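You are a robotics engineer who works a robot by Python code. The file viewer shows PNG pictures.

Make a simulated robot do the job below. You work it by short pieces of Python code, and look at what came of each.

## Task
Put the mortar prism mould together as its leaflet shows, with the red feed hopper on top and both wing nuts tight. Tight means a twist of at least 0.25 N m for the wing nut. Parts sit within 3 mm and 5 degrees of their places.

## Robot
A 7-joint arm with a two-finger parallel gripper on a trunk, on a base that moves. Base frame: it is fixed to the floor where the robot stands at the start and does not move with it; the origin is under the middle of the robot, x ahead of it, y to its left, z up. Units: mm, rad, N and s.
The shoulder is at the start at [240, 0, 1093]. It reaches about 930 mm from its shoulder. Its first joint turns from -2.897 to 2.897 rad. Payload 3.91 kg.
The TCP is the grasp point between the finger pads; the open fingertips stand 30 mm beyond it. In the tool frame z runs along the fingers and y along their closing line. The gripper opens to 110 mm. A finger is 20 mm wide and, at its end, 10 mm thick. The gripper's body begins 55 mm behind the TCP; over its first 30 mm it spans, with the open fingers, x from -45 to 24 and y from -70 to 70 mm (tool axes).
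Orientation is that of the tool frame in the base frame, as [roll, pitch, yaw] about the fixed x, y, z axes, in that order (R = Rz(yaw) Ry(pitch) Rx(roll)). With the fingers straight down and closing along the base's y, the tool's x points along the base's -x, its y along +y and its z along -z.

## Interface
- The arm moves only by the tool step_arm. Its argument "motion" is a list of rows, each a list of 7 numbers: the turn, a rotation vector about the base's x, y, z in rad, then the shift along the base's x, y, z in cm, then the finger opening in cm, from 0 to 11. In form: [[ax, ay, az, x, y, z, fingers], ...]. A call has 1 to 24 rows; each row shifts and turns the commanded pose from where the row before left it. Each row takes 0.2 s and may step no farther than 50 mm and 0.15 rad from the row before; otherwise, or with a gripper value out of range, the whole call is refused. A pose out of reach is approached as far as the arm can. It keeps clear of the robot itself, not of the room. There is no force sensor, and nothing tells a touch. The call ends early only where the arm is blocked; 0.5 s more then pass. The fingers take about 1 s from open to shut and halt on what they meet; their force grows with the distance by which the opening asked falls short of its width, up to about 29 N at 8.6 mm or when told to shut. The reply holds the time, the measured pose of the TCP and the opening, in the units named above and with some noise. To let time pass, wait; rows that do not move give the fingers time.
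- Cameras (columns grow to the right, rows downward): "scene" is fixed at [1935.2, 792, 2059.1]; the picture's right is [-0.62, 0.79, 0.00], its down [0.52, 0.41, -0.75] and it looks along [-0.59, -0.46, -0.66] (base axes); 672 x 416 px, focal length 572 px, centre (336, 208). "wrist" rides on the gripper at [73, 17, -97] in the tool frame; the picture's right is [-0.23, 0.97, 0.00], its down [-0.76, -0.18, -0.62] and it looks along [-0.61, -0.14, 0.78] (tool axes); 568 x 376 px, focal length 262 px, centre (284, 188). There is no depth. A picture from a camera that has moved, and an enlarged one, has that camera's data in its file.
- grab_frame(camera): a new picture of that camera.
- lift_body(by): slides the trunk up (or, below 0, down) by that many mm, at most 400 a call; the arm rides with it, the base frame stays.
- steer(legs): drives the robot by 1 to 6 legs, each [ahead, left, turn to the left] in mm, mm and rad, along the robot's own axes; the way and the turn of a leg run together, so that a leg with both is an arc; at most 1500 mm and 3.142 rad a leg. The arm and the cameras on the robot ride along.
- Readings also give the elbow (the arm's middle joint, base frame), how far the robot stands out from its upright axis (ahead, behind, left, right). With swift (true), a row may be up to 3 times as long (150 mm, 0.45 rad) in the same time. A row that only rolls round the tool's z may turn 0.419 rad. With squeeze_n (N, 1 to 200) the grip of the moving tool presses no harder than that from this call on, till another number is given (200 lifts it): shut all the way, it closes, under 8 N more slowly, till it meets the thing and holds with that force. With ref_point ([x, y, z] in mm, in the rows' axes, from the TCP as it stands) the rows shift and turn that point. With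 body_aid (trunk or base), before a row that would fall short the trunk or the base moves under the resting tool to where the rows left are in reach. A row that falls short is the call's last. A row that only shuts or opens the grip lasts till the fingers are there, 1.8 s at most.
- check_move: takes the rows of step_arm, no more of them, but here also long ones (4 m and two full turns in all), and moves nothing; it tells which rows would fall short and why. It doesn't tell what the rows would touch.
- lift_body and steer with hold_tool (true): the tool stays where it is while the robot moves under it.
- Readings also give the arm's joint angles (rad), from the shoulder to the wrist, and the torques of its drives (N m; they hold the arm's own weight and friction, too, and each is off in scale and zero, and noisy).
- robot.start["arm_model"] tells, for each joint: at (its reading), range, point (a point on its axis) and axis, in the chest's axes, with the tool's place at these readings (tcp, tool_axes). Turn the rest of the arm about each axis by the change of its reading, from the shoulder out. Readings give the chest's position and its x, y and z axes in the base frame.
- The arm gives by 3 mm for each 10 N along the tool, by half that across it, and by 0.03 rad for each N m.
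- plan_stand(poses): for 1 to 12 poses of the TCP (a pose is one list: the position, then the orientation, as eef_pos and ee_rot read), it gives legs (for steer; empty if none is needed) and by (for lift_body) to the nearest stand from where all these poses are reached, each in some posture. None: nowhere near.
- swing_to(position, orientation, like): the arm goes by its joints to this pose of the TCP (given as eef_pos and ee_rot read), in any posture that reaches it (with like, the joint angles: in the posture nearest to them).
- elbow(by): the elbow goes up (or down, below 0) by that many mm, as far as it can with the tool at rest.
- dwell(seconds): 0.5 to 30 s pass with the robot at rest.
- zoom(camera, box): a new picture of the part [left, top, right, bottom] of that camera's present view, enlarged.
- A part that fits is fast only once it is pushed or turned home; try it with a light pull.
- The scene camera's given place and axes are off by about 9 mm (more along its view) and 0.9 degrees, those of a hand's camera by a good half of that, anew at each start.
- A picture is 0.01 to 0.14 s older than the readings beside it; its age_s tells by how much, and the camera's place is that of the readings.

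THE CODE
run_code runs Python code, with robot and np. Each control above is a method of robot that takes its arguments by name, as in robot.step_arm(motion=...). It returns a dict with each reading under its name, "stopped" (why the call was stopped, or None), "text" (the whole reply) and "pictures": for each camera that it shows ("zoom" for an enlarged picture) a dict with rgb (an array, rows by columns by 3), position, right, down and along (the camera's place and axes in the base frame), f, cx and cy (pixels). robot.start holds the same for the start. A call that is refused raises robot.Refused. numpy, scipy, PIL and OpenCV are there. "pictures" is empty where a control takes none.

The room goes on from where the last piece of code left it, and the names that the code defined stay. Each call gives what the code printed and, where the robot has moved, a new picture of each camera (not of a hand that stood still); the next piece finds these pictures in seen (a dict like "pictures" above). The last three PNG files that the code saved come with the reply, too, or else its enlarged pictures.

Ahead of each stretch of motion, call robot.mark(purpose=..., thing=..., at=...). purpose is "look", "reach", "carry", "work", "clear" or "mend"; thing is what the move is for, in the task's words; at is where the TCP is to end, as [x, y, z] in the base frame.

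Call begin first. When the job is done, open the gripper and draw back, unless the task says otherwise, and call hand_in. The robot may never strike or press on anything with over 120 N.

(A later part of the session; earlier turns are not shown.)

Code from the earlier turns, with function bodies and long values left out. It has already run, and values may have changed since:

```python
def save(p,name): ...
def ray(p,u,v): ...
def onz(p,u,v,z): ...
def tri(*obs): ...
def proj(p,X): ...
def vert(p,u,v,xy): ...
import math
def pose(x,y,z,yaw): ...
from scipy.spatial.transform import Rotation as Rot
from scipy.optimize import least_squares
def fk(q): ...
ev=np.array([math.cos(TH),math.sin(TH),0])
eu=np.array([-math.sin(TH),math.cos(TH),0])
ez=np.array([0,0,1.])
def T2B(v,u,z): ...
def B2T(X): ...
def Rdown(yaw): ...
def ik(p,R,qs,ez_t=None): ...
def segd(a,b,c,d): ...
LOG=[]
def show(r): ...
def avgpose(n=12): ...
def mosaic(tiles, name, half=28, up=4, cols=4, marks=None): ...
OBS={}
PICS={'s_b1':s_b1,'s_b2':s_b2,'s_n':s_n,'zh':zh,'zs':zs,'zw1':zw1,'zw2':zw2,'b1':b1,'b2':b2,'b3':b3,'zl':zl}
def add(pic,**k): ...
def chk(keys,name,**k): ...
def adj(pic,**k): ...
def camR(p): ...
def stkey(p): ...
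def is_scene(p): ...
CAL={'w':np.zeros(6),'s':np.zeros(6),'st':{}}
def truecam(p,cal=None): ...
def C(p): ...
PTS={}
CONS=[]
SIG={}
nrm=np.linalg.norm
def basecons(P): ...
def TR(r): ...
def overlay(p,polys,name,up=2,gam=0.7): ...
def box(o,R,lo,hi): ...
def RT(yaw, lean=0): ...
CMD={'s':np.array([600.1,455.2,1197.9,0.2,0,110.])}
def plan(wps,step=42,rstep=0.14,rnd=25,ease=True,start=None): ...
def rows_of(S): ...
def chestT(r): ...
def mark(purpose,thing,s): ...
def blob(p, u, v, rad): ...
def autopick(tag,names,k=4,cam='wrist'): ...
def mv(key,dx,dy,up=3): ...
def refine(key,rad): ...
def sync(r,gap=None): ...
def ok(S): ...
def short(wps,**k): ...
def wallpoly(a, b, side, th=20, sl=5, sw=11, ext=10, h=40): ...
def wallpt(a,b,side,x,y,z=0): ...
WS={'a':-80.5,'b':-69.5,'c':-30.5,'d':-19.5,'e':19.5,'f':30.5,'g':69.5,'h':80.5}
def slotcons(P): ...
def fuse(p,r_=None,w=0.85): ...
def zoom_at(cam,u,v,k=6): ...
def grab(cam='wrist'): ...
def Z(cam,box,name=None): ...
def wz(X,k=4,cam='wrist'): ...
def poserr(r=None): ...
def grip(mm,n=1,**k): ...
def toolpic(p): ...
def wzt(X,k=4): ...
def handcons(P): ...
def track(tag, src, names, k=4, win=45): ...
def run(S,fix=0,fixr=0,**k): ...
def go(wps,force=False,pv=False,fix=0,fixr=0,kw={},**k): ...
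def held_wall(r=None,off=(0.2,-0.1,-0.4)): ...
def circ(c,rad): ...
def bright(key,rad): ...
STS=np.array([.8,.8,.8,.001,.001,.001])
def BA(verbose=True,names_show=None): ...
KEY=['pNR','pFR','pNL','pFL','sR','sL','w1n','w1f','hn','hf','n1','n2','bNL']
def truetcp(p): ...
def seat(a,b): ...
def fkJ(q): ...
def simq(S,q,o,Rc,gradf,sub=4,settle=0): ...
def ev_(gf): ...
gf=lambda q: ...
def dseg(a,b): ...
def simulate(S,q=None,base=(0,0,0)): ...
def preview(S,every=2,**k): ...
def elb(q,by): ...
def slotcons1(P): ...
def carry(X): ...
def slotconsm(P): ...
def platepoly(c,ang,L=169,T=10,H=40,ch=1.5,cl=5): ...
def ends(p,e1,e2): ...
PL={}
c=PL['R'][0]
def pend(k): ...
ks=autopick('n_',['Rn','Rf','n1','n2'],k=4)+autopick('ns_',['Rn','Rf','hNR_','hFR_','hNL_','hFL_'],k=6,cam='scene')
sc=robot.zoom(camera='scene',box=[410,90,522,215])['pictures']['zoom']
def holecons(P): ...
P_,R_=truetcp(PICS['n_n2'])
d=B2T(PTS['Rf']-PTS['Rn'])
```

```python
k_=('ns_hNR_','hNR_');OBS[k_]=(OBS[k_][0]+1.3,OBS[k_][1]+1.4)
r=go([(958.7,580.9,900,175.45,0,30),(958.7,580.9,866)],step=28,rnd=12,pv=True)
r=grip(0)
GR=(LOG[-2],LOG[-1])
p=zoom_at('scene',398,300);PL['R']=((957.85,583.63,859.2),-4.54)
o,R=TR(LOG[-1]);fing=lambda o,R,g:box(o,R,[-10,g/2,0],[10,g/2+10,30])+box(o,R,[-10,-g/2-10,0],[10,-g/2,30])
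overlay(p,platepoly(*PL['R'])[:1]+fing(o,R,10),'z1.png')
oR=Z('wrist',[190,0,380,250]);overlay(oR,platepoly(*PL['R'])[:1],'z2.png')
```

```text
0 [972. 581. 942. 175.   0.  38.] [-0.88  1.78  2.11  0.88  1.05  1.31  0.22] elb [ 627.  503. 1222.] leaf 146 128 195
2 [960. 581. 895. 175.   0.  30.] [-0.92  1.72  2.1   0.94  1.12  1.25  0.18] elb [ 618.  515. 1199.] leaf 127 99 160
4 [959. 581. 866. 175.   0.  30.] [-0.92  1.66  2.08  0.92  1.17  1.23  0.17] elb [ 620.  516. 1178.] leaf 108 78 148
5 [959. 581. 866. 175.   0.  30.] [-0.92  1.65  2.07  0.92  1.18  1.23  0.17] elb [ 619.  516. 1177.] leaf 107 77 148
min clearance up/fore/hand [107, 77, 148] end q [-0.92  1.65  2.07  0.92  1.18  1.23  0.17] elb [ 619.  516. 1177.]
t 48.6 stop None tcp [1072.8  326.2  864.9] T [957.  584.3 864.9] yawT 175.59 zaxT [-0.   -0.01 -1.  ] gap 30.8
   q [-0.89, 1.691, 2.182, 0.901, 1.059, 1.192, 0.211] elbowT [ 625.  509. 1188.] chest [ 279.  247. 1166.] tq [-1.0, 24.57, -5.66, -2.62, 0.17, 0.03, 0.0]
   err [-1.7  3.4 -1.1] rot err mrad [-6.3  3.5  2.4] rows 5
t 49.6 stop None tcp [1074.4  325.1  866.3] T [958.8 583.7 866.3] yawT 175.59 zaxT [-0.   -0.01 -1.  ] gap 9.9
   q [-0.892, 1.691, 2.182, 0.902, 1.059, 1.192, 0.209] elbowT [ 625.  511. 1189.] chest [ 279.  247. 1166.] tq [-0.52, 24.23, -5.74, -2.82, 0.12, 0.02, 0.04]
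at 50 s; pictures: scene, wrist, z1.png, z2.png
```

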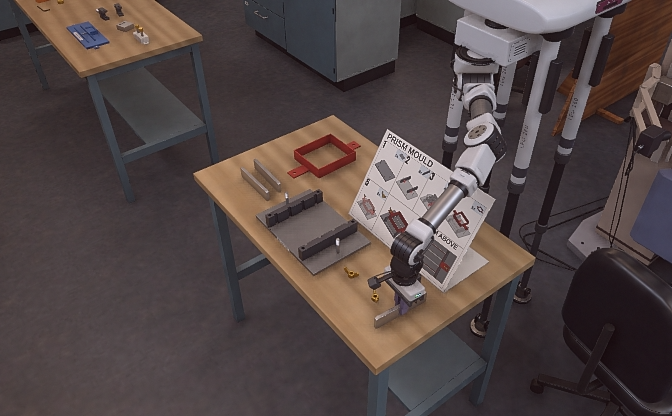

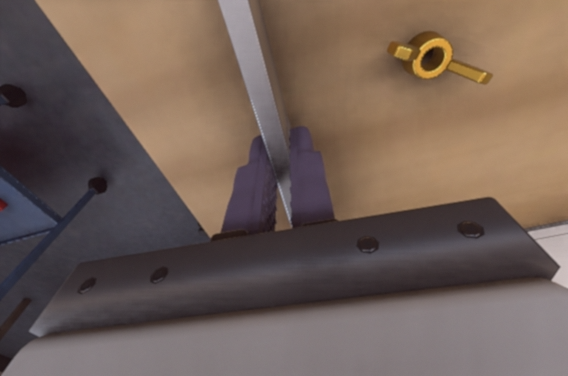

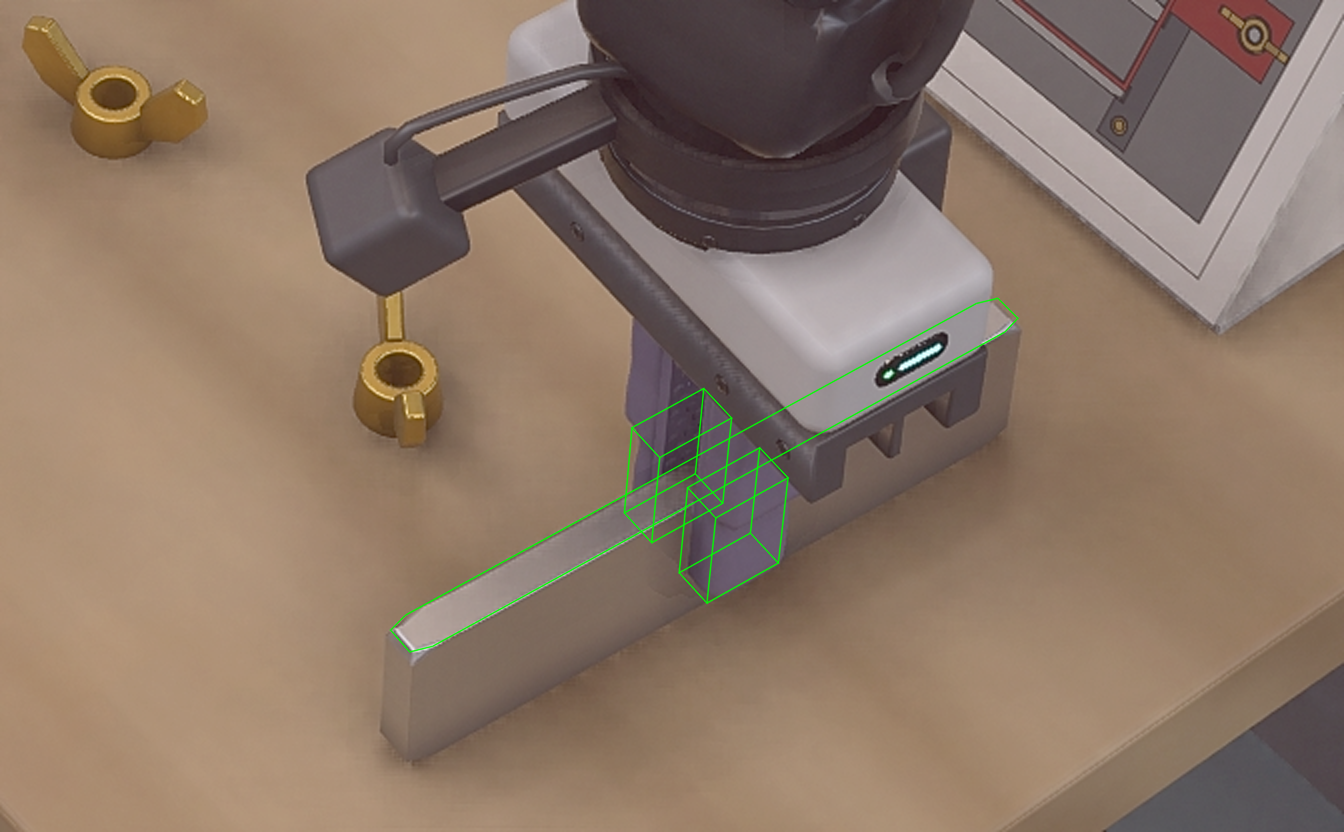

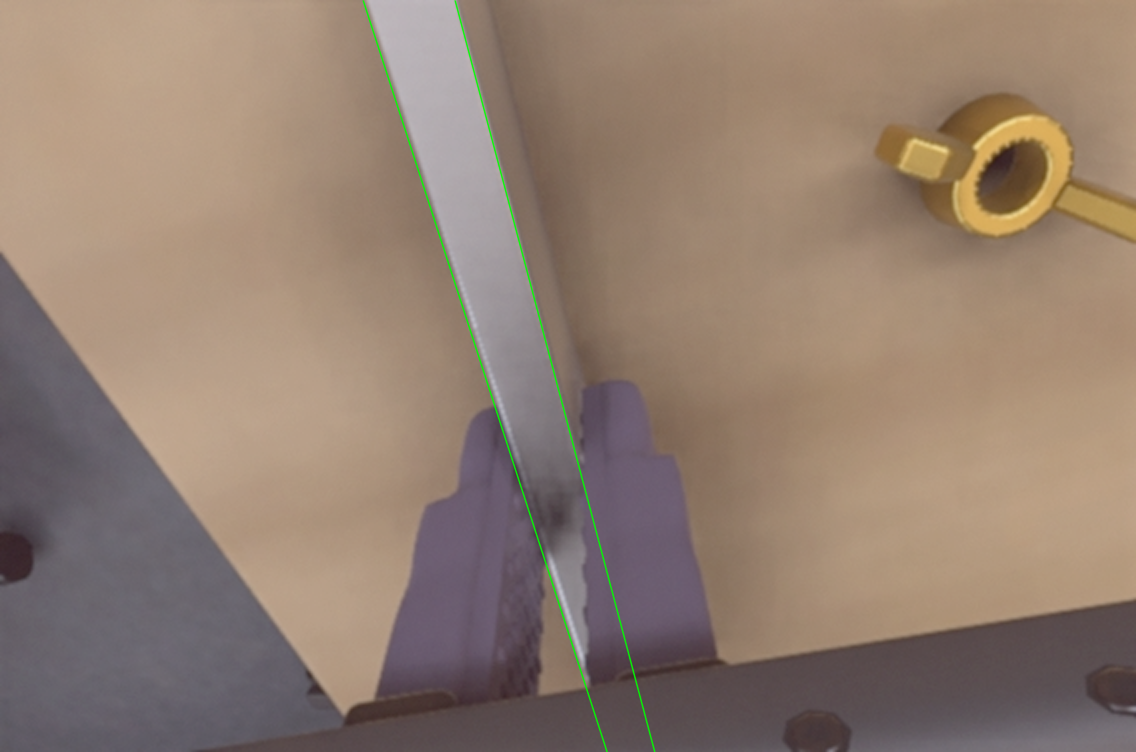

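```python
ks=autopick('o_',['n2'],k=3);refine(ks[0],30)
s=BA(verbose=False)
Pg,Rg=truetcp(PICS['o_n2']);print('tcp',B2T(Pg))
INH=[Rg.T@(PTS[k]-Pg) for k in('Rn','Rf')];print(INH)
def mould():
    H=[PTS[k] for k in('hNR_','hFR_','hNL_','hFL_')];c=sum(H)/4;ex=(H[1]+H[3]-H[0]-H[2]);ey=(H[2]+H[3]-H[0]-H[1])
    a=(math.atan2(ex@eu,ex@ev)+math.atan2(-ey@ev,ey@eu))/2;return B2T(c),math.degrees(a)
mc,ma=mould();print(mc,ma)
def slotc(k): return mc+(k*50-125)*np.array([math.cos(math.radians(ma)),math.sin(math.radians(ma)),0])
t=slotc(3);xo=(INH[0][0]+INH[1][0])/2
mark('carry','partition plate',(t[0],t[1],881))
r=go([(958.7,580.9,950),(970,400,965,130),(t[0]+.7,t[1]+xo-1.8+25,958,90+ma),(t[0]+.7,t[1]+xo-1.8,926)],pv=True,rnd=18)
```

```text
('o_n2', 'n2') [ 5.03 -9.88] [61.61 85.56]
tcp [957.92 584.17 866.42]
[array([-82.48,   0.36,   7.53]), array([83.2 ,  0.82,  7.05])]
[958.13 173.57 873.91] -0.31095048677813386
0 [959. 581. 888. 175.   0.   0.] [-0.91  1.72  2.13  0.94  1.1   1.23  0.18] elb [ 619.  514. 1199.] leaf 127 98 156
2 [960. 557. 952. 169.   0.   0.] [-0.94  1.82  2.06  1.04  1.1   1.3   0.22] elb [ 610.  515. 1237.] leaf 165 138 189
4 [964. 495. 957. 154.   0.   0.] [-0.92  1.85  2.02  1.18  1.13  1.29  0.33] elb [ 613.  509. 1249.] leaf 175 149 195
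6 [968. 434. 962. 138.   0.   0.] [-0.89  1.86  1.97  1.28  1.17  1.29  0.45] elb [ 622.  498. 1253.] leaf 176 155 201
8 [972. 365. 964. 123.   0.   0.] [-0.82  1.85  1.92  1.35  1.21  1.3   0.57] elb [ 640.  481. 1252.] leaf 170 158 206
10 [978. 287. 961. 108.   0.   0.] [-0.7   1.83  1.9   1.37  1.24  1.31  0.69] elb [ 665.  451. 1246.] leaf 159 159 209
12 [983. 209. 956.  92.   0.   0.] [-0.57  1.8   1.88  1.35  1.27  1.33  0.83] elb [ 692.  410. 1237.] leaf 146 157 211
14 [984. 172. 926.  90.   0.   0.] [-0.49  1.76  1.91  1.32  1.3   1.3   0.82] elb [ 707.  387. 1219.] leaf 129 143 197
15 [984. 172. 926.  90.   0.   0.] [-0.49  1.76  1.91  1.32  1.3   1.3   0.82] elb [ 707.  387. 1219.] leaf 129 143 197
min clearance up/fore/hand [127, 98, 156] end q [-0.49  1.76  1.91  1.32  1.3   1.3   0.82] elb [ 707.  387. 1219.]
t 53.2 stop None tcp [995.9 -76.3 925.1] T [983.3 175.4 925.1] yawT 89.99 zaxT [-0.    0.01 -1.  ] gap 9.9
   q [-0.466, 1.82, 1.998, 1.319, 1.204, 1.243, 0.838] elbowT [ 706.  381. 1235.] chest [ 276.  247. 1161.] tq [-0.56, 24.29, -9.85, -2.31, 0.02, 0.02, 0.07]
   err [-0.5  3.4 -0.9] rot err mrad [6.  2.6 5.2] rows 15
at 53 s; pictures: scene, wrist, 277_zoom.png
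```

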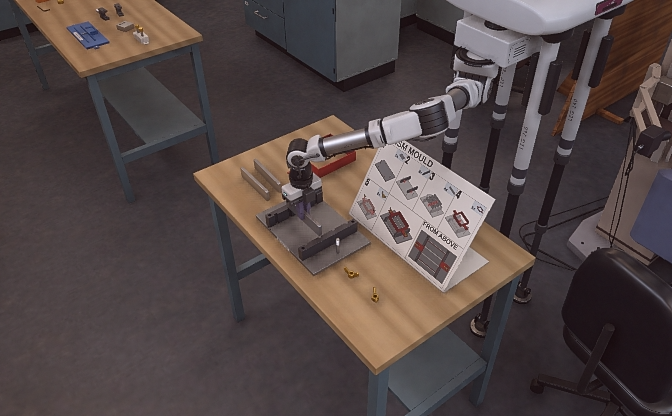

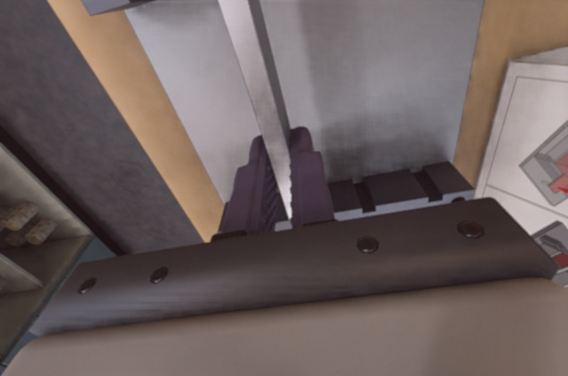

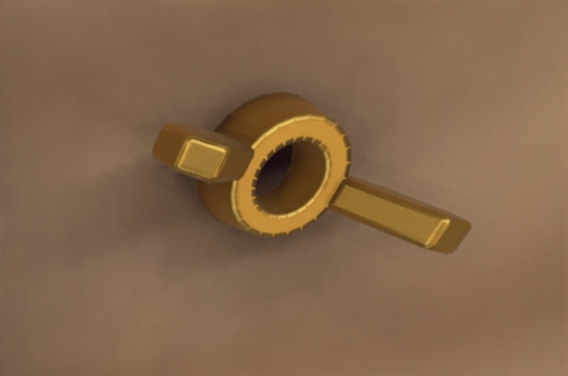

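```python
def mpts():
    M={}
    for k in WS:
        for lab,y in (('i',5),('o',10)):
            M['L'+k+lab]=wallpt(PTS['hNL_'],PTS['hFL_'],-1,WS[k],y);M['R'+k+lab]=wallpt(PTS['hNR_'],PTS['hFR_'],1,WS[k],y)
    M['RFo']=wallpt(PTS['hNR_'],PTS['hFR_'],1,102,10);M['LNo']=wallpt(PTS['hNL_'],PTS['hFL_'],-1,-102,10);M['RNo']=wallpt(PTS['hNR_'],PTS['hFR_'],1,-102,10);M['LFo']=wallpt(PTS['hNL_'],PTS['hFL_'],-1,102,10)
    M.update({k:PTS[k] for k in PTS if k in('sL','sR','hNR_','hFR_','hNL_','hFL_','n1','n2','hn','hf')})
    return M
MPT=mpts()
LP={}
def look(names,k=3,name='z1.png',half=40,up=3):
    LP.clear()
    for n in names:
        p=wz(MPT[n],k);LP[n]=[p,np.array(proj(C(p),MPT[n]))]
    mosaic([(n,p,*uv) for n,(p,uv) in LP.items()],name,half=half,up=up,cols=4)
def localize(d,up=3):
    p0=next(iter(LP.values()))[0];key=stkey(p0);CAL['st'].pop(key,None)
    ob=[(LP[n][0],LP[n][1]+np.array(v)/up,MPT[n]) for n,v in d.items()]
    def f(x):
        CAL['st'][key]=x;return np.r_[np.concatenate([(proj(C(p),X)-uv)/1.2 for p,uv,X in ob]),x/np.array([.9,.9,.7,.0012,.0012,.0012])]
    s=least_squares(f,np.zeros(6),x_scale=STS);CAL['st'][key]=s.x
    P_,R_=truetcp(p0);print('res',s.fun.round(1));print('true tcp',B2T(P_),'off',B2T(P_)-CMD['s'][:3],'rot',B2T(Rot.from_matrix(R_@RT(*CMD['s'][3:5]).T).as_rotvec())*1000);return P_,R_
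def heldplate(P_,R_,x=0.0,z=7.3,lean=0,L=169):
    Rl=R_@Rot.from_rotvec([0,-math.radians(lean),0]).as_matrix()
    top=np.array([(-L/2,-3.5),(-L/2+5,-5),(L/2-5,-5),(L/2,-3.5),(L/2,3.5),(L/2-5,5),(-L/2+5,5),(-L/2,3.5),(-L/2,-3.5)])
    f=lambda zz:np.array([P_+Rl@[x+a,b,zz] for a,b in top]);return [f(z),f(z+40)]
look(['Lao','Lbo','Lco','Ldo','LNo','RFo','Rho','Rgo'])
hv=grab();overlay(hv,wallpoly(PTS['hNL_'],PTS['hFL_'],-1)+wallpoly(PTS['hNR_'],PTS['hFR_'],1),'z2.png')
sv=zoom_at('scene',305,218);overlay(sv,heldplate(*TR(LOG[-1]),x=xo),'z3.png')
```

```text
at 53 s; pictures: z1.png, z2.png, z3.png
```

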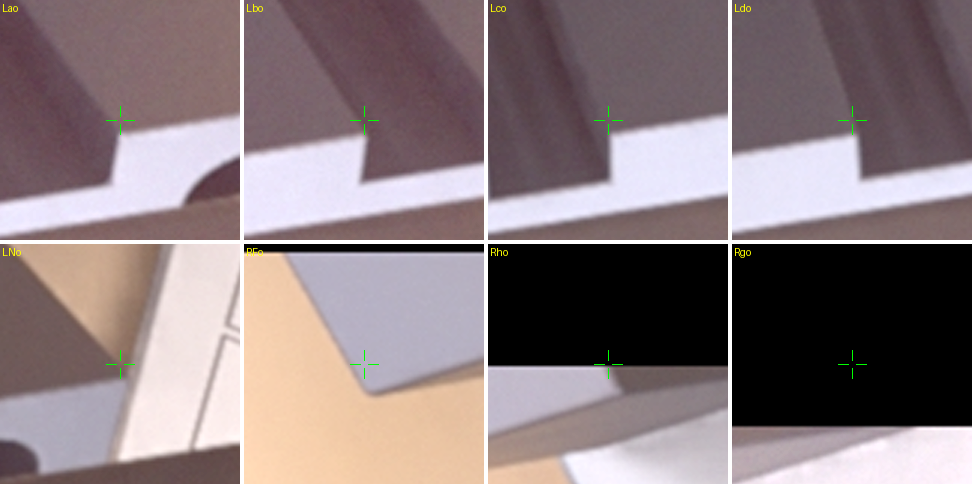

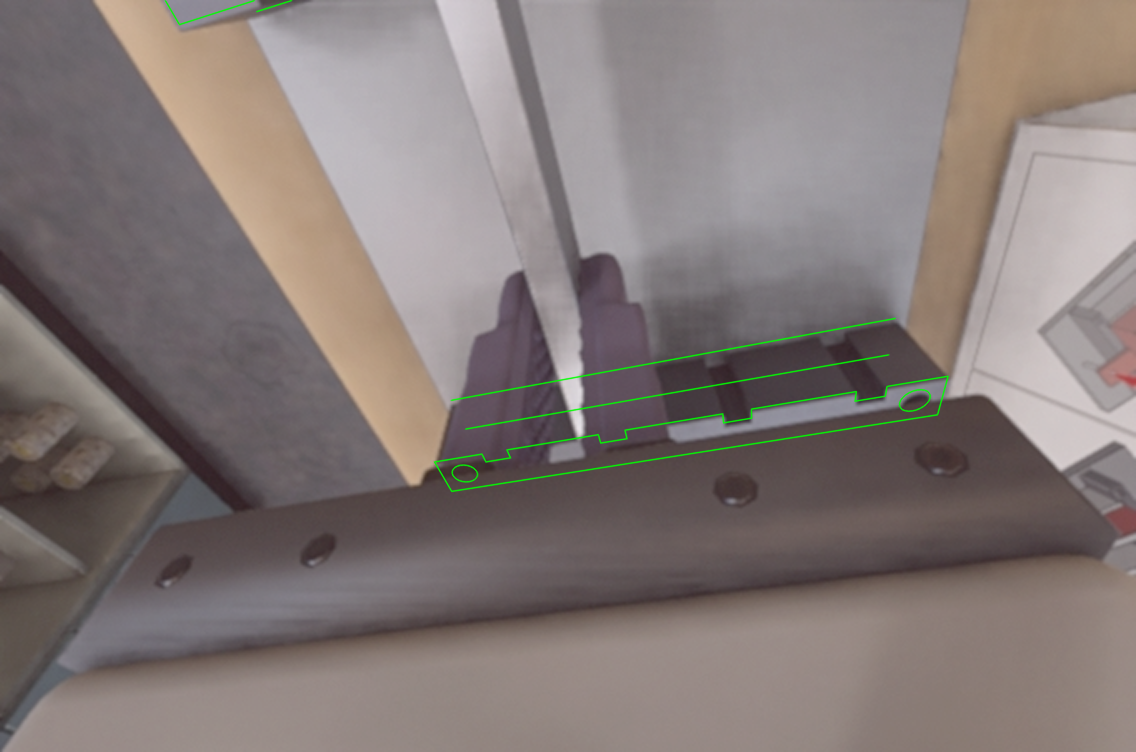

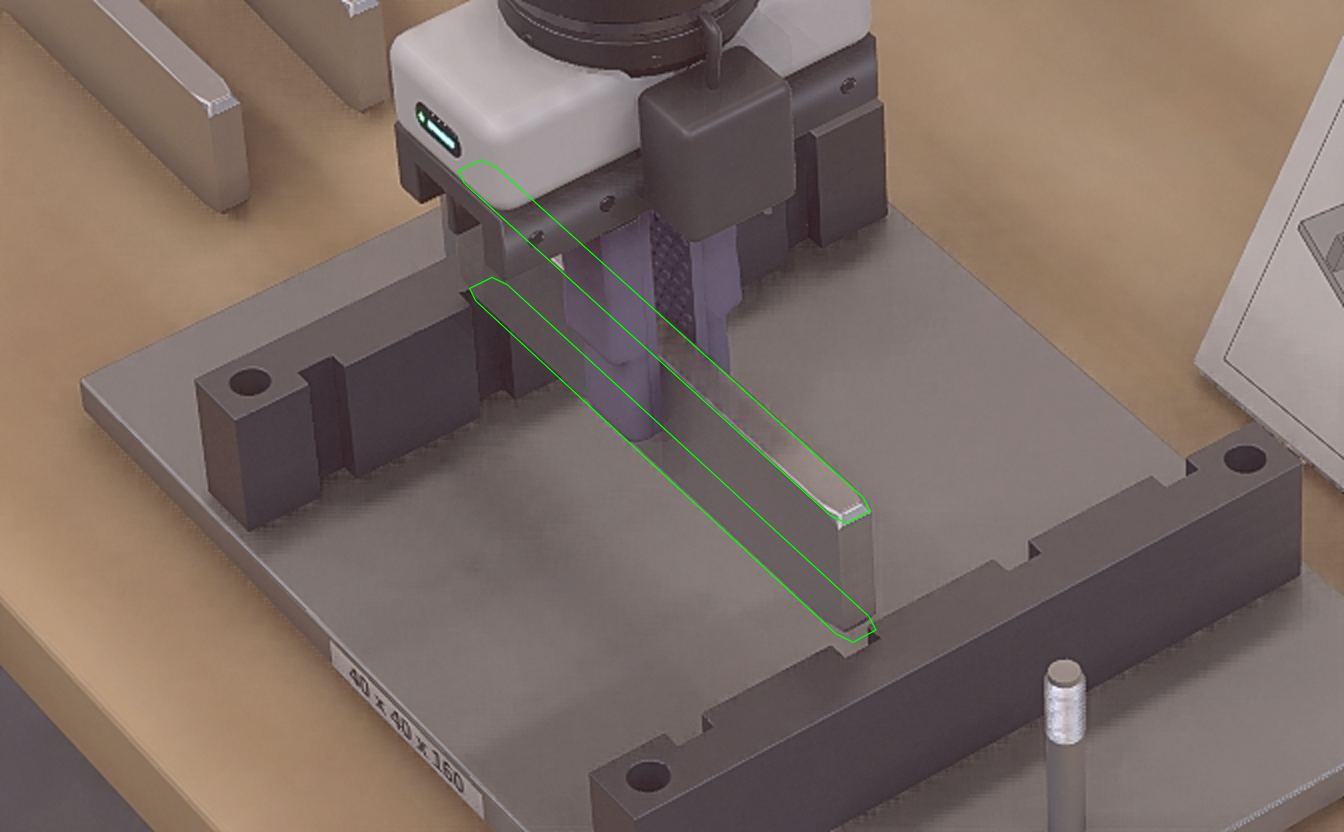

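```python
P_,R_=localize(dict(Lao=(-1,15),Lbo=(3,15),Lco=(2,15),Ldo=(5,15),LNo=(6,14),RFo=(6,32),Rho=(14,28)))
def enderr(P_,R_,k,x=0,z=7.3,lean=0):
    Rl=R_@Rot.from_rotvec([0,-math.radians(lean),0]).as_matrix();a,b=['ab','cd','ef','gh'][k-1]
    E=[P_+Rl@[x+s_*85,0,z+40] for s_ in(1,-1)];T_=[(MPT[w+a+'i']+MPT[w+b+'i'])/2 for w in 'RL']
    if nrm(E[0]-T_[0])>80: E=E[::-1]
    e=[B2T(p-q) for p,q in zip(E,T_)];print('right end',e[0],'left end',e[1],'mean',(e[0]+e[1])/2,'yaw err',math.degrees((e[0][0]-e[1][0])/170));return e
e=enderr(P_,R_,3,xo)
overlay(sv,heldplate(P_,R_,x=xo),'z3.png')
overlay(hv,heldplate(P_,R_,x=xo),'z2.png')
```

```text
res [ 1.   0.  -0.  -0.   0.4 -0.1 -0.4 -0.1 -1.   0.3  1.2 -0.9 -1.2  0.4 -0.3 -1.3 -0.8 -0.2  0.2 -0.4]
true tcp [983.6  173.92 924.59] off [-0.23  1.93 -1.41] rot [5.62 3.17 4.67]
right end [0.7  0.52 2.91] left end [-0.06  0.27  3.85] mean [0.32 0.4  3.38] yaw err 0.25821930615855343
at 53 s; pictures: z3.png, z2.png
```

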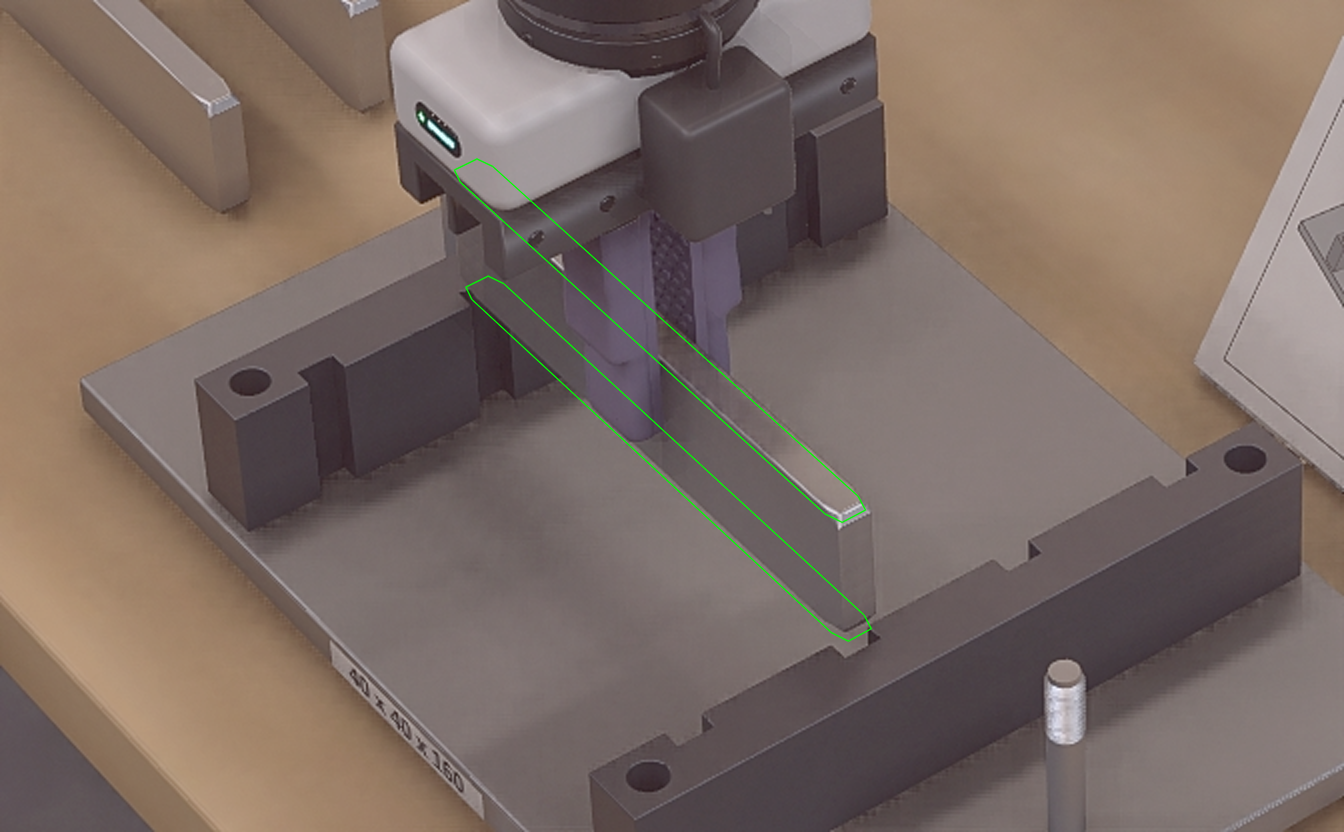

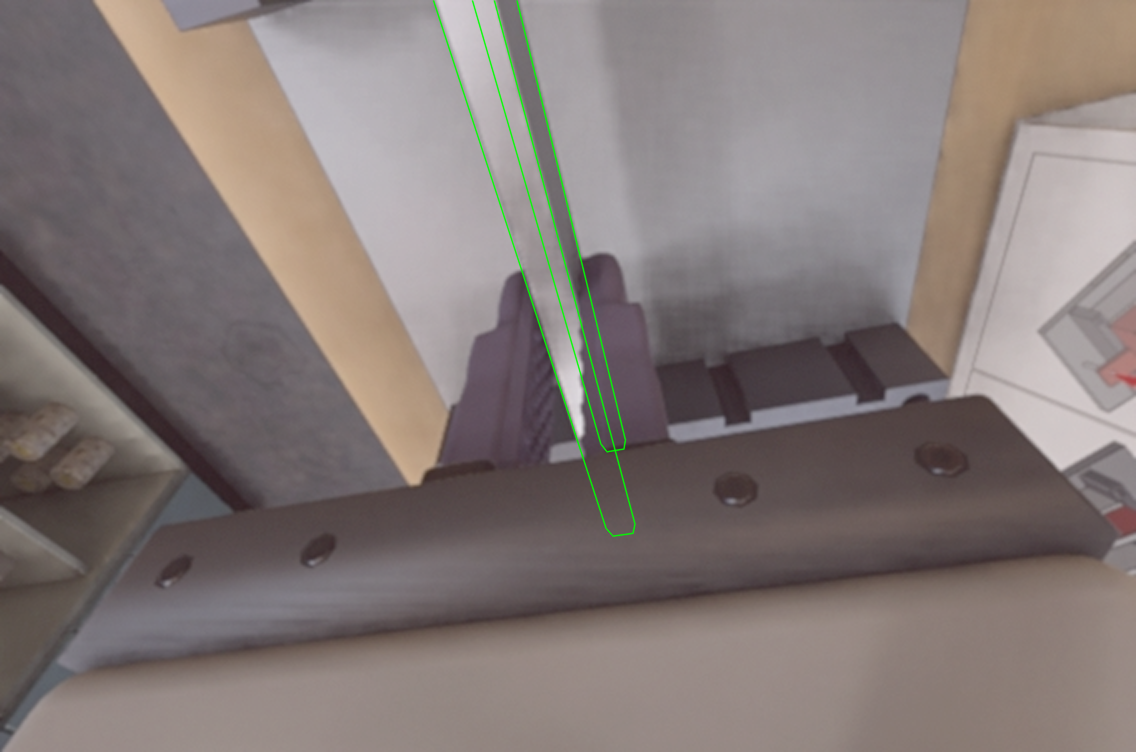

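```python
def insert(dv,du,dyaw,dz,thing='partition plate',press=2.0):
    s=CMD['s'].copy();mark('work',thing,(s[0]+dv,s[1]+du,s[2]-dz));z0=poserr()[0][2]
    r=go([(s[0]+dv,s[1]+du,s[2]-2.5,s[3]+dyaw),(s[0]+dv,s[1]+du,s[2]-13)],step=4.6,rnd=0,ease=False)
    if poserr()[0][2]>2.2 or r['stopped']: print('HELD UP');return r
    return go([(s[0]+dv,s[1]+du,s[2]-dz-press)],step=10,rnd=0)
r=insert(-0.1,-0.5,-0.2,43.4)
def seatedplate(k):
    mc,ma=mould();return platepoly(slotc(k),90+ma)[:1]
sv=zoom_at('scene',305,218);overlay(sv,seatedplate(3),'z3.png')
```

```text
t 54.2 stop None tcp [995.3 -78.3 913.4] T [983.2 173.3 913.4] yawT 89.47 zaxT [-0.    0.01 -1.  ] gap 9.9
   q [-0.459, 1.796, 2.014, 1.312, 1.22, 1.222, 0.845] elbowT [ 709.  377. 1232.] chest [ 278.  246. 1166.] tq [-0.61, 24.34, -9.6, -2.55, 0.1, 0.15, 0.13]
   err [-0.5  1.8  0.4] rot err mrad [ 5.   3.5 -0.3] rows 3
t 55.5 stop None tcp [995.8 -77.8 881.2] T [983.6 173.9 881.2] yawT 89.53 zaxT [-0.  0. -1.] gap 9.6
   q [-0.447, 1.749, 2.042, 1.297, 1.251, 1.183, 0.841] elbowT [ 713.  375. 1215.] chest [ 278.  246. 1166.] tq [0.23, 23.34, -8.11, -2.18, 0.25, 0.33, 0.05]
   err [-0.2  2.4  0.6] rot err mrad [3.  3.6 0.7] rows 5
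at 55 s; pictures: scene, wrist, z3.png
```

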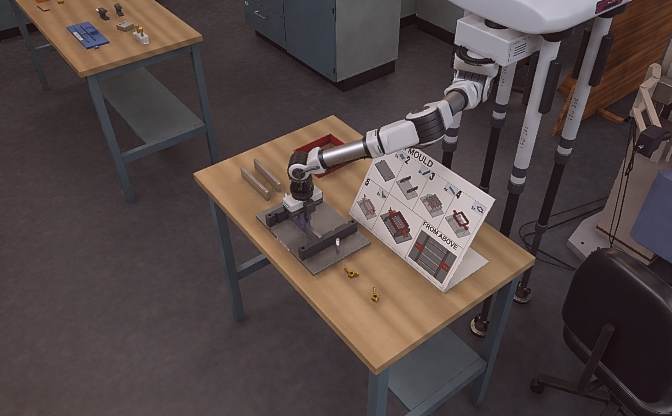

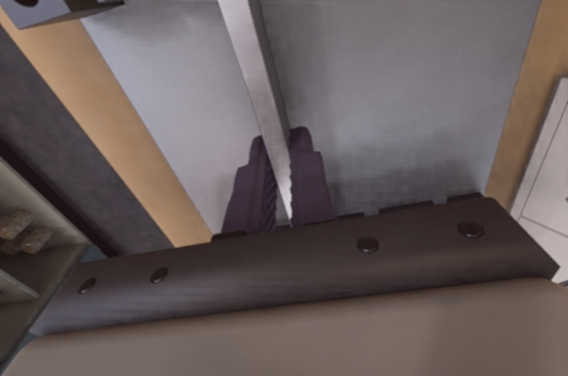

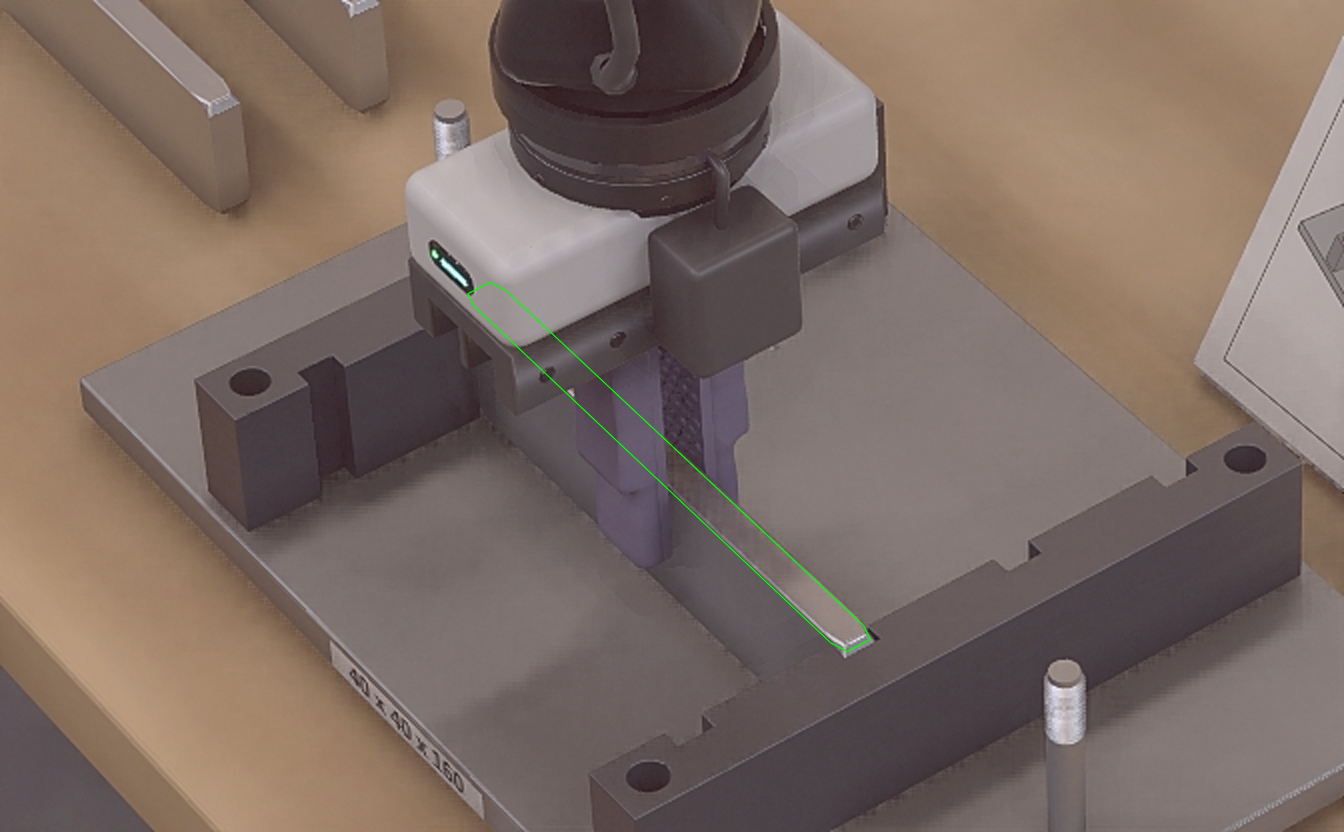

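```python
mark('clear','partition plate',(984,172,935))
r=grip(24)
c,a=PL['B'];c=c+[1.3,0,0]
mark('reach','second partition plate',(c[0],c[1],866))
r=go([(984,171,935,89.5,0,24),(960,30,955,88,0,34),(c[0],c[1]-22,950,a,0,34)],pv=True,rnd=18)
PTS['Bn'],PTS['Bf']=pend('B');PTS['An'],PTS['Af']=pend('A')
ks=autopick('p_',['Bn','Bf','An','Af','hf'],k=4)+autopick('ps_',['Bn','Bf','An','Af'],k=6,cam='scene')
chk(ks,'z1.png',half=40,up=3,cols=4)
```

```text
t 56.2 stop None tcp [995.9 -77.8 881.2] T [983.7 174.  881.2] yawT 89.53 zaxT [-0.  0. -1.] gap 24.0
   q [-0.447, 1.747, 2.042, 1.295, 1.251, 1.183, 0.841] elbowT [ 712.  374. 1214.] chest [ 278.  246. 1166.] tq [-0.22, 21.53, -7.51, -1.49, 0.13, 0.13, 0.07]
0 [984. 171. 902.  89.   0.  24.] [-0.45  1.78  2.02  1.31  1.23  1.21  0.84] elb [ 710.  376. 1224.] leaf 132 148 185
2 [975. 120. 942.  89.   0.  28.] [-0.38  1.84  1.98  1.32  1.2   1.26  0.77] elb [ 715.  351. 1245.] leaf 148 170 205
4 [963.  45. 953.  88.   0.  33.] [-0.25  1.84  1.96  1.28  1.19  1.29  0.68] elb [ 725.  304. 1246.] leaf 146 174 232
6 [949. -30. 953.  88.   0.  34.] [-0.09  1.81  1.97  1.19  1.19  1.31  0.61] elb [ 731.  248. 1238.] leaf 140 169 274
8 [ 936. -105.  951.   87.    0.   34.] [0.09 1.77 1.97 1.04 1.18 1.34 0.58] elb [ 728.  184. 1224.] leaf 130 155 327
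10 [ 928. -150.  950.   87.    0.   34.] [0.22 1.74 1.97 0.9  1.18 1.37 0.58] elb [ 719.  140. 1212.] leaf 122 145 363
11 [ 928. -150.  950.   87.    0.   34.] [0.22 1.74 1.97 0.9  1.18 1.37 0.58] elb [ 719.  140. 1212.] leaf 122 145 363
min clearance up/fore/hand [122, 145, 185] end q [0.22 1.74 1.97 0.9  1.18 1.37 0.58] elb [ 719.  140. 1212.]
t 59.0 stop None tcp [ 860.9 -374.4  950.7] T [ 927.2 -147.   950.7] yawT 87.24 zaxT [-0. -0. -1.] gap 33.9
   q [0.206, 1.744, 1.962, 0.913, 1.185, 1.377, 0.578] elbowT [ 721.  143. 1210.] chest [ 277.  247. 1164.] tq [-0.72, 24.15, -6.69, -1.88, 0.14, 0.03, 0.02]
   err [-0.4  2.8  0.7] rot err mrad [-2.9  1.7  3.1] rows 11
at 59 s; pictures: scene, wrist, z1.png
```

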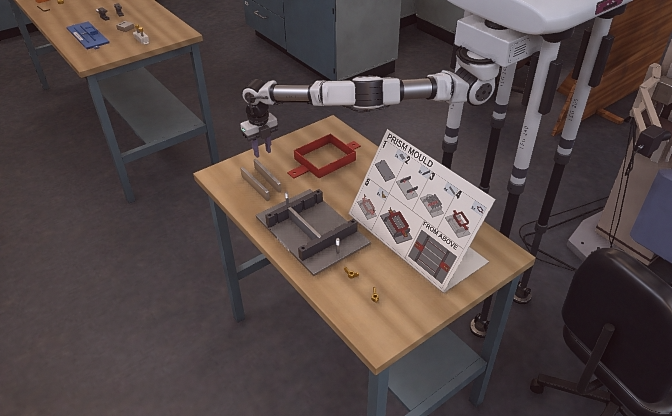

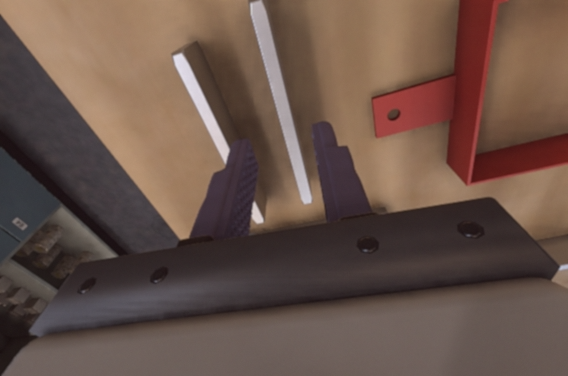

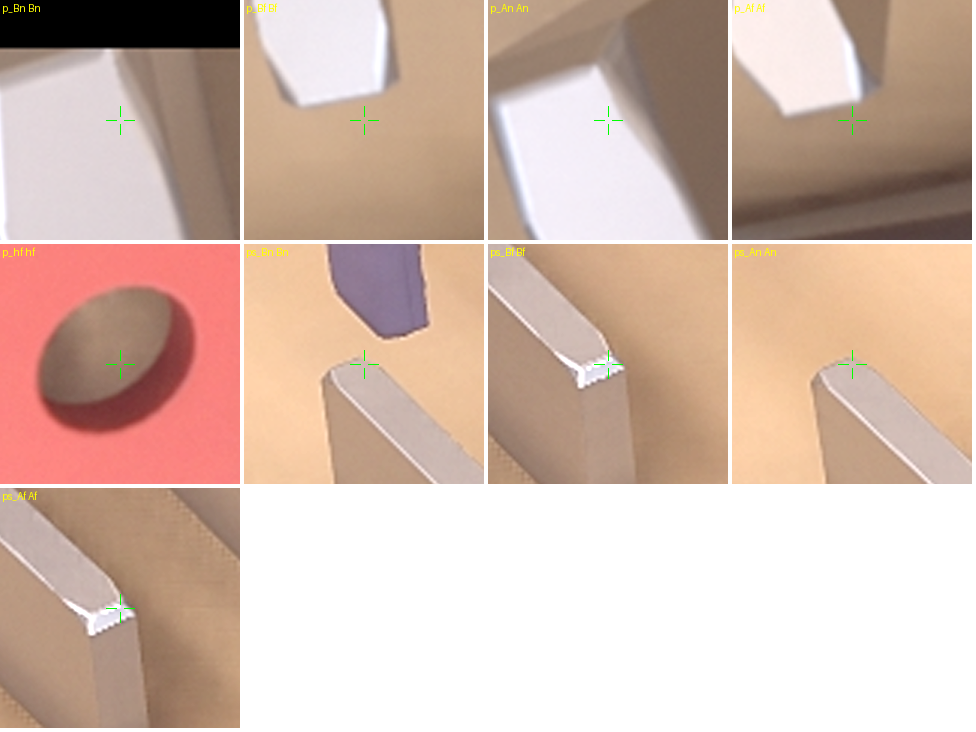

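```python
for n,d in dict(Bn=(-65,-47),Bf=(-24,-22),An=(-60,-35),Af=(-31,-12),hf=(-4,-4)).items(): mv(('p_'+n,n),*d)
for n,d in dict(Bn=(-16,-2),Bf=(-15,-2),An=(-16,1),Af=(-15,1)).items(): mv(('ps_'+n,n),*d);SIG[n]=1.0
def platecons(P): return np.array([(P[k][2]-P['w1n'][2])/.2 for k in('An','Af','Bn','Bf')])
CONS[:]=[basecons,slotcons,handcons,slotcons1,slotconsm,holecons,platecons]
s=BA(names_show=['An','Af','Bn','Bf','hn','hf','sL','sR']);MPT=mpts();mc,ma=mould();print(mc,ma)
P_,R_=truetcp(PICS['p_hf']);off=B2T(P_)-CMD['s'][:3];print('tcp',B2T(P_),'off',off)
for k in 'AB':
    d=B2T(PTS[k+'f']-PTS[k+'n']);PL[k]=(B2T(PTS[k+'f']+PTS[k+'n'])/2,math.degrees(math.atan2(d[1],d[0])));print(k,PL[k],nrm(d))
c,a=PL['B'];off=(off+[-.3,2.2,0])/2
r=go([(c[0]-off[0],c[1]-off[1],900,a-.1,0,28),(c[0]-off[0],c[1]-off[1],c[2]+7)],step=28,rnd=12)
r=grip(0)
look(['hf'])
```

```text
cost 40.0 n 114
wrist [ 2.13  3.71 -2.62] [ 6.14 -9.45  3.71] sd [0.27 1.5  1.97] [1.13 0.91 0.98]
scene [6.33 3.11 2.86] [-2.01 -6.54 11.44]
An [ 985.39 -201.2   859.13] sd [0.67 0.65 2.46]
Af [986.28 -34.52 859.15] sd [0.64 0.66 2.46]
Bn [ 924.47 -213.33  859.17] sd [0.62 0.64 2.46]
Bf [931.96 -47.39 859.15] sd [0.58 0.65 2.46]
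hn [ 567.64 -103.72  824.84] sd [0.57 0.66 2.46]
hf [837.35 -99.28 824.83] sd [0.52 0.56 2.46]
sL [958.8  308.53 889.14] sd [0.36 0.35 2.45]
sR [957.35  38.8  889.1 ] sd [0.44 0.42 2.45]
[958.18 173.58 873.95] -0.306959553614632
tcp [ 927.23 -146.9   950.78] off [-0.41  2.89  0.78]
A (array([ 985.84, -117.86,  859.14]), 89.69533577717776) 166.6877325888526
B (array([ 928.21, -130.36,  859.16]), 87.41602768670593) 166.11251608669795
t 60.5 stop None tcp [ 866.4 -359.5  868. ] T [ 928.8 -131.2  868. ] yawT 87.07 zaxT [-0. -0. -1.] gap 28.7
   q [0.187, 1.641, 2.033, 0.934, 1.22, 1.25, 0.579] elbowT [ 725.  153. 1174.] chest [ 277.  247. 1165.] tq [-0.48, 23.36, -6.47, -1.3, 0.16, 0.05, -0.02]
   err [0.2 1.7 1.8] rot err mrad [-1.8  3.7 -4.4] rows 5
t 61.2 stop None tcp [ 866.6 -359.5  868. ] T [ 929.  -131.1  868. ] yawT 87.52 zaxT [-0. -0. -1.] gap 9.8
   q [0.185, 1.642, 2.033, 0.935, 1.222, 1.248, 0.571] elbowT [ 725.  153. 1174.] chest [ 277.  247. 1165.] tq [-0.31, 23.89, -6.53, -1.48, 0.03, 0.09, -0.03]
at 61 s; pictures: scene, wrist, z1.png
```

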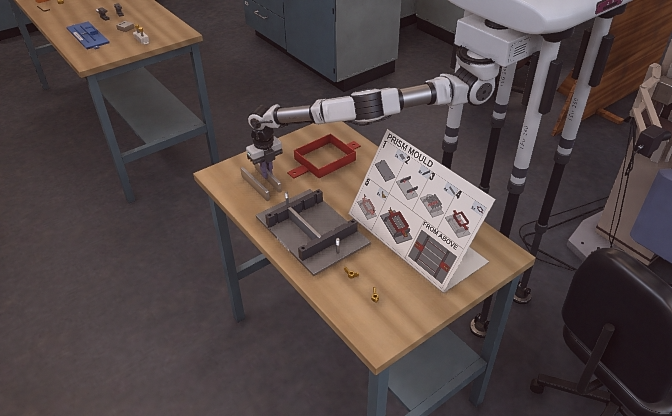

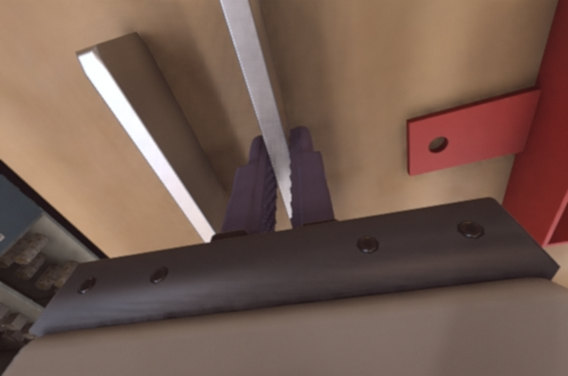

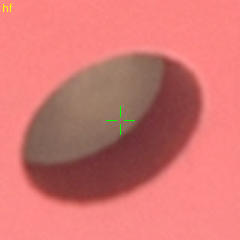

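```python
MPT['An']=PTS['An'];look(['hf','An'],half=50)
```

```text
at 61 s; pictures: z1.png
```

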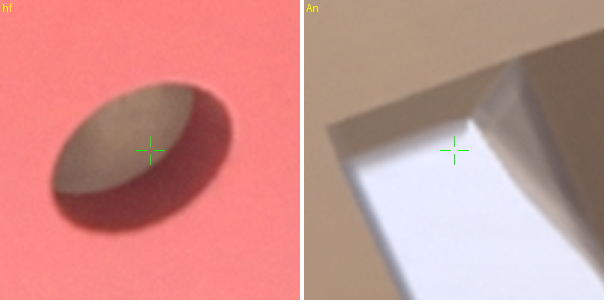

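```python
Pg,Rg=localize(dict(hf=(-8,7),An=(-35,-5)))
inh=Rg.T@(T2B(*PL['B'][0])-Pg);print(inh);xo,zo=inh[0],inh[2]
t=slotc(4);mark('carry','second partition plate',(t[0],t[1],881));s_=CMD['s']
r=go([(s_[0],s_[1],955),(1020,110,958,89.5),(t[0]+.4,t[1]+xo-2.2,950,90+ma-.1),(t[0]+.4,t[1]+xo-2.2,t[2]+40+zo+4.5)],pv=True,rnd=18)
look(['Lao','Lbo','Lco','Ldo','Leo','Lfo','LNo','RFo'])
sv=zoom_at('scene',300,222);overlay(sv,heldplate(*TR(LOG[-1]),x=xo,z=zo),'z3.png')
```

```text
res [ 0.1 -0.9  0.1  0.4 -0.7  0.7 -1.1 -0.2  0.1  0.7]
true tcp [ 928.16 -130.44  867.  ] off [-0.41  2.46  0.84] rot [-1.38  2.61  4.84]
[-0.1  -0.07  7.84]
0 [ 929. -133.  887.   87.    0.    0.] [0.19 1.67 2.02 0.94 1.21 1.28 0.57] elb [ 725.  152. 1185.] leaf 100 121 335
2 [ 936. -114.  954.   87.    0.    0.] [0.12 1.78 1.98 1.   1.17 1.35 0.58] elb [ 726.  174. 1224.] leaf 130 154 335
4 [963. -42. 956.  88.   0.   0.] [-0.03  1.8   1.98  1.08  1.17  1.33  0.65] elb [ 732.  228. 1232.] leaf 135 164 291
6 [990.  31. 957.  89.   0.   0.] [-0.16  1.81  1.98  1.1   1.17  1.33  0.75] elb [ 731.  273. 1235.] leaf 137 166 262
8 [1017.  103.  957.   89.    0.    0.] [-0.26  1.8   1.98  1.07  1.17  1.34  0.87] elb [ 727.  309. 1232.] leaf 136 162 252
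10 [1033.  166.  941.   90.    0.    0.] [-0.34  1.77  1.99  1.04  1.18  1.32  0.98] elb [ 723.  338. 1221.] leaf 128 150 247
12 [1034.  171.  926.   90.    0.    0.] [-0.34  1.75  2.    1.03  1.19  1.31  0.99] elb [ 724.  339. 1213.] leaf 122 143 240
min clearance up/fore/hand [100, 121, 240] end q [-0.34  1.75  2.    1.03  1.19  1.31  0.99] elb [ 724.  339. 1213.]
t 64.4 stop None tcp [1043.4  -92.1  925.2] T [1033.2  172.   925.2] yawT 89.59 zaxT [-0.01  0.   -1.  ] gap 9.5
   q [-0.344, 1.742, 1.993, 1.025, 1.192, 1.318, 0.988] elbowT [ 723.  339. 1212.] chest [ 277.  247. 1164.] tq [0.08, 26.72, -8.78, -2.82, 0.13, 0.15, 0.04]
   err [-0.3  1.1 -1.1] rot err mrad [ 2.   5.6 -0.1] rows 12
at 64 s; pictures: scene, wrist, z1.png, z3.png
```

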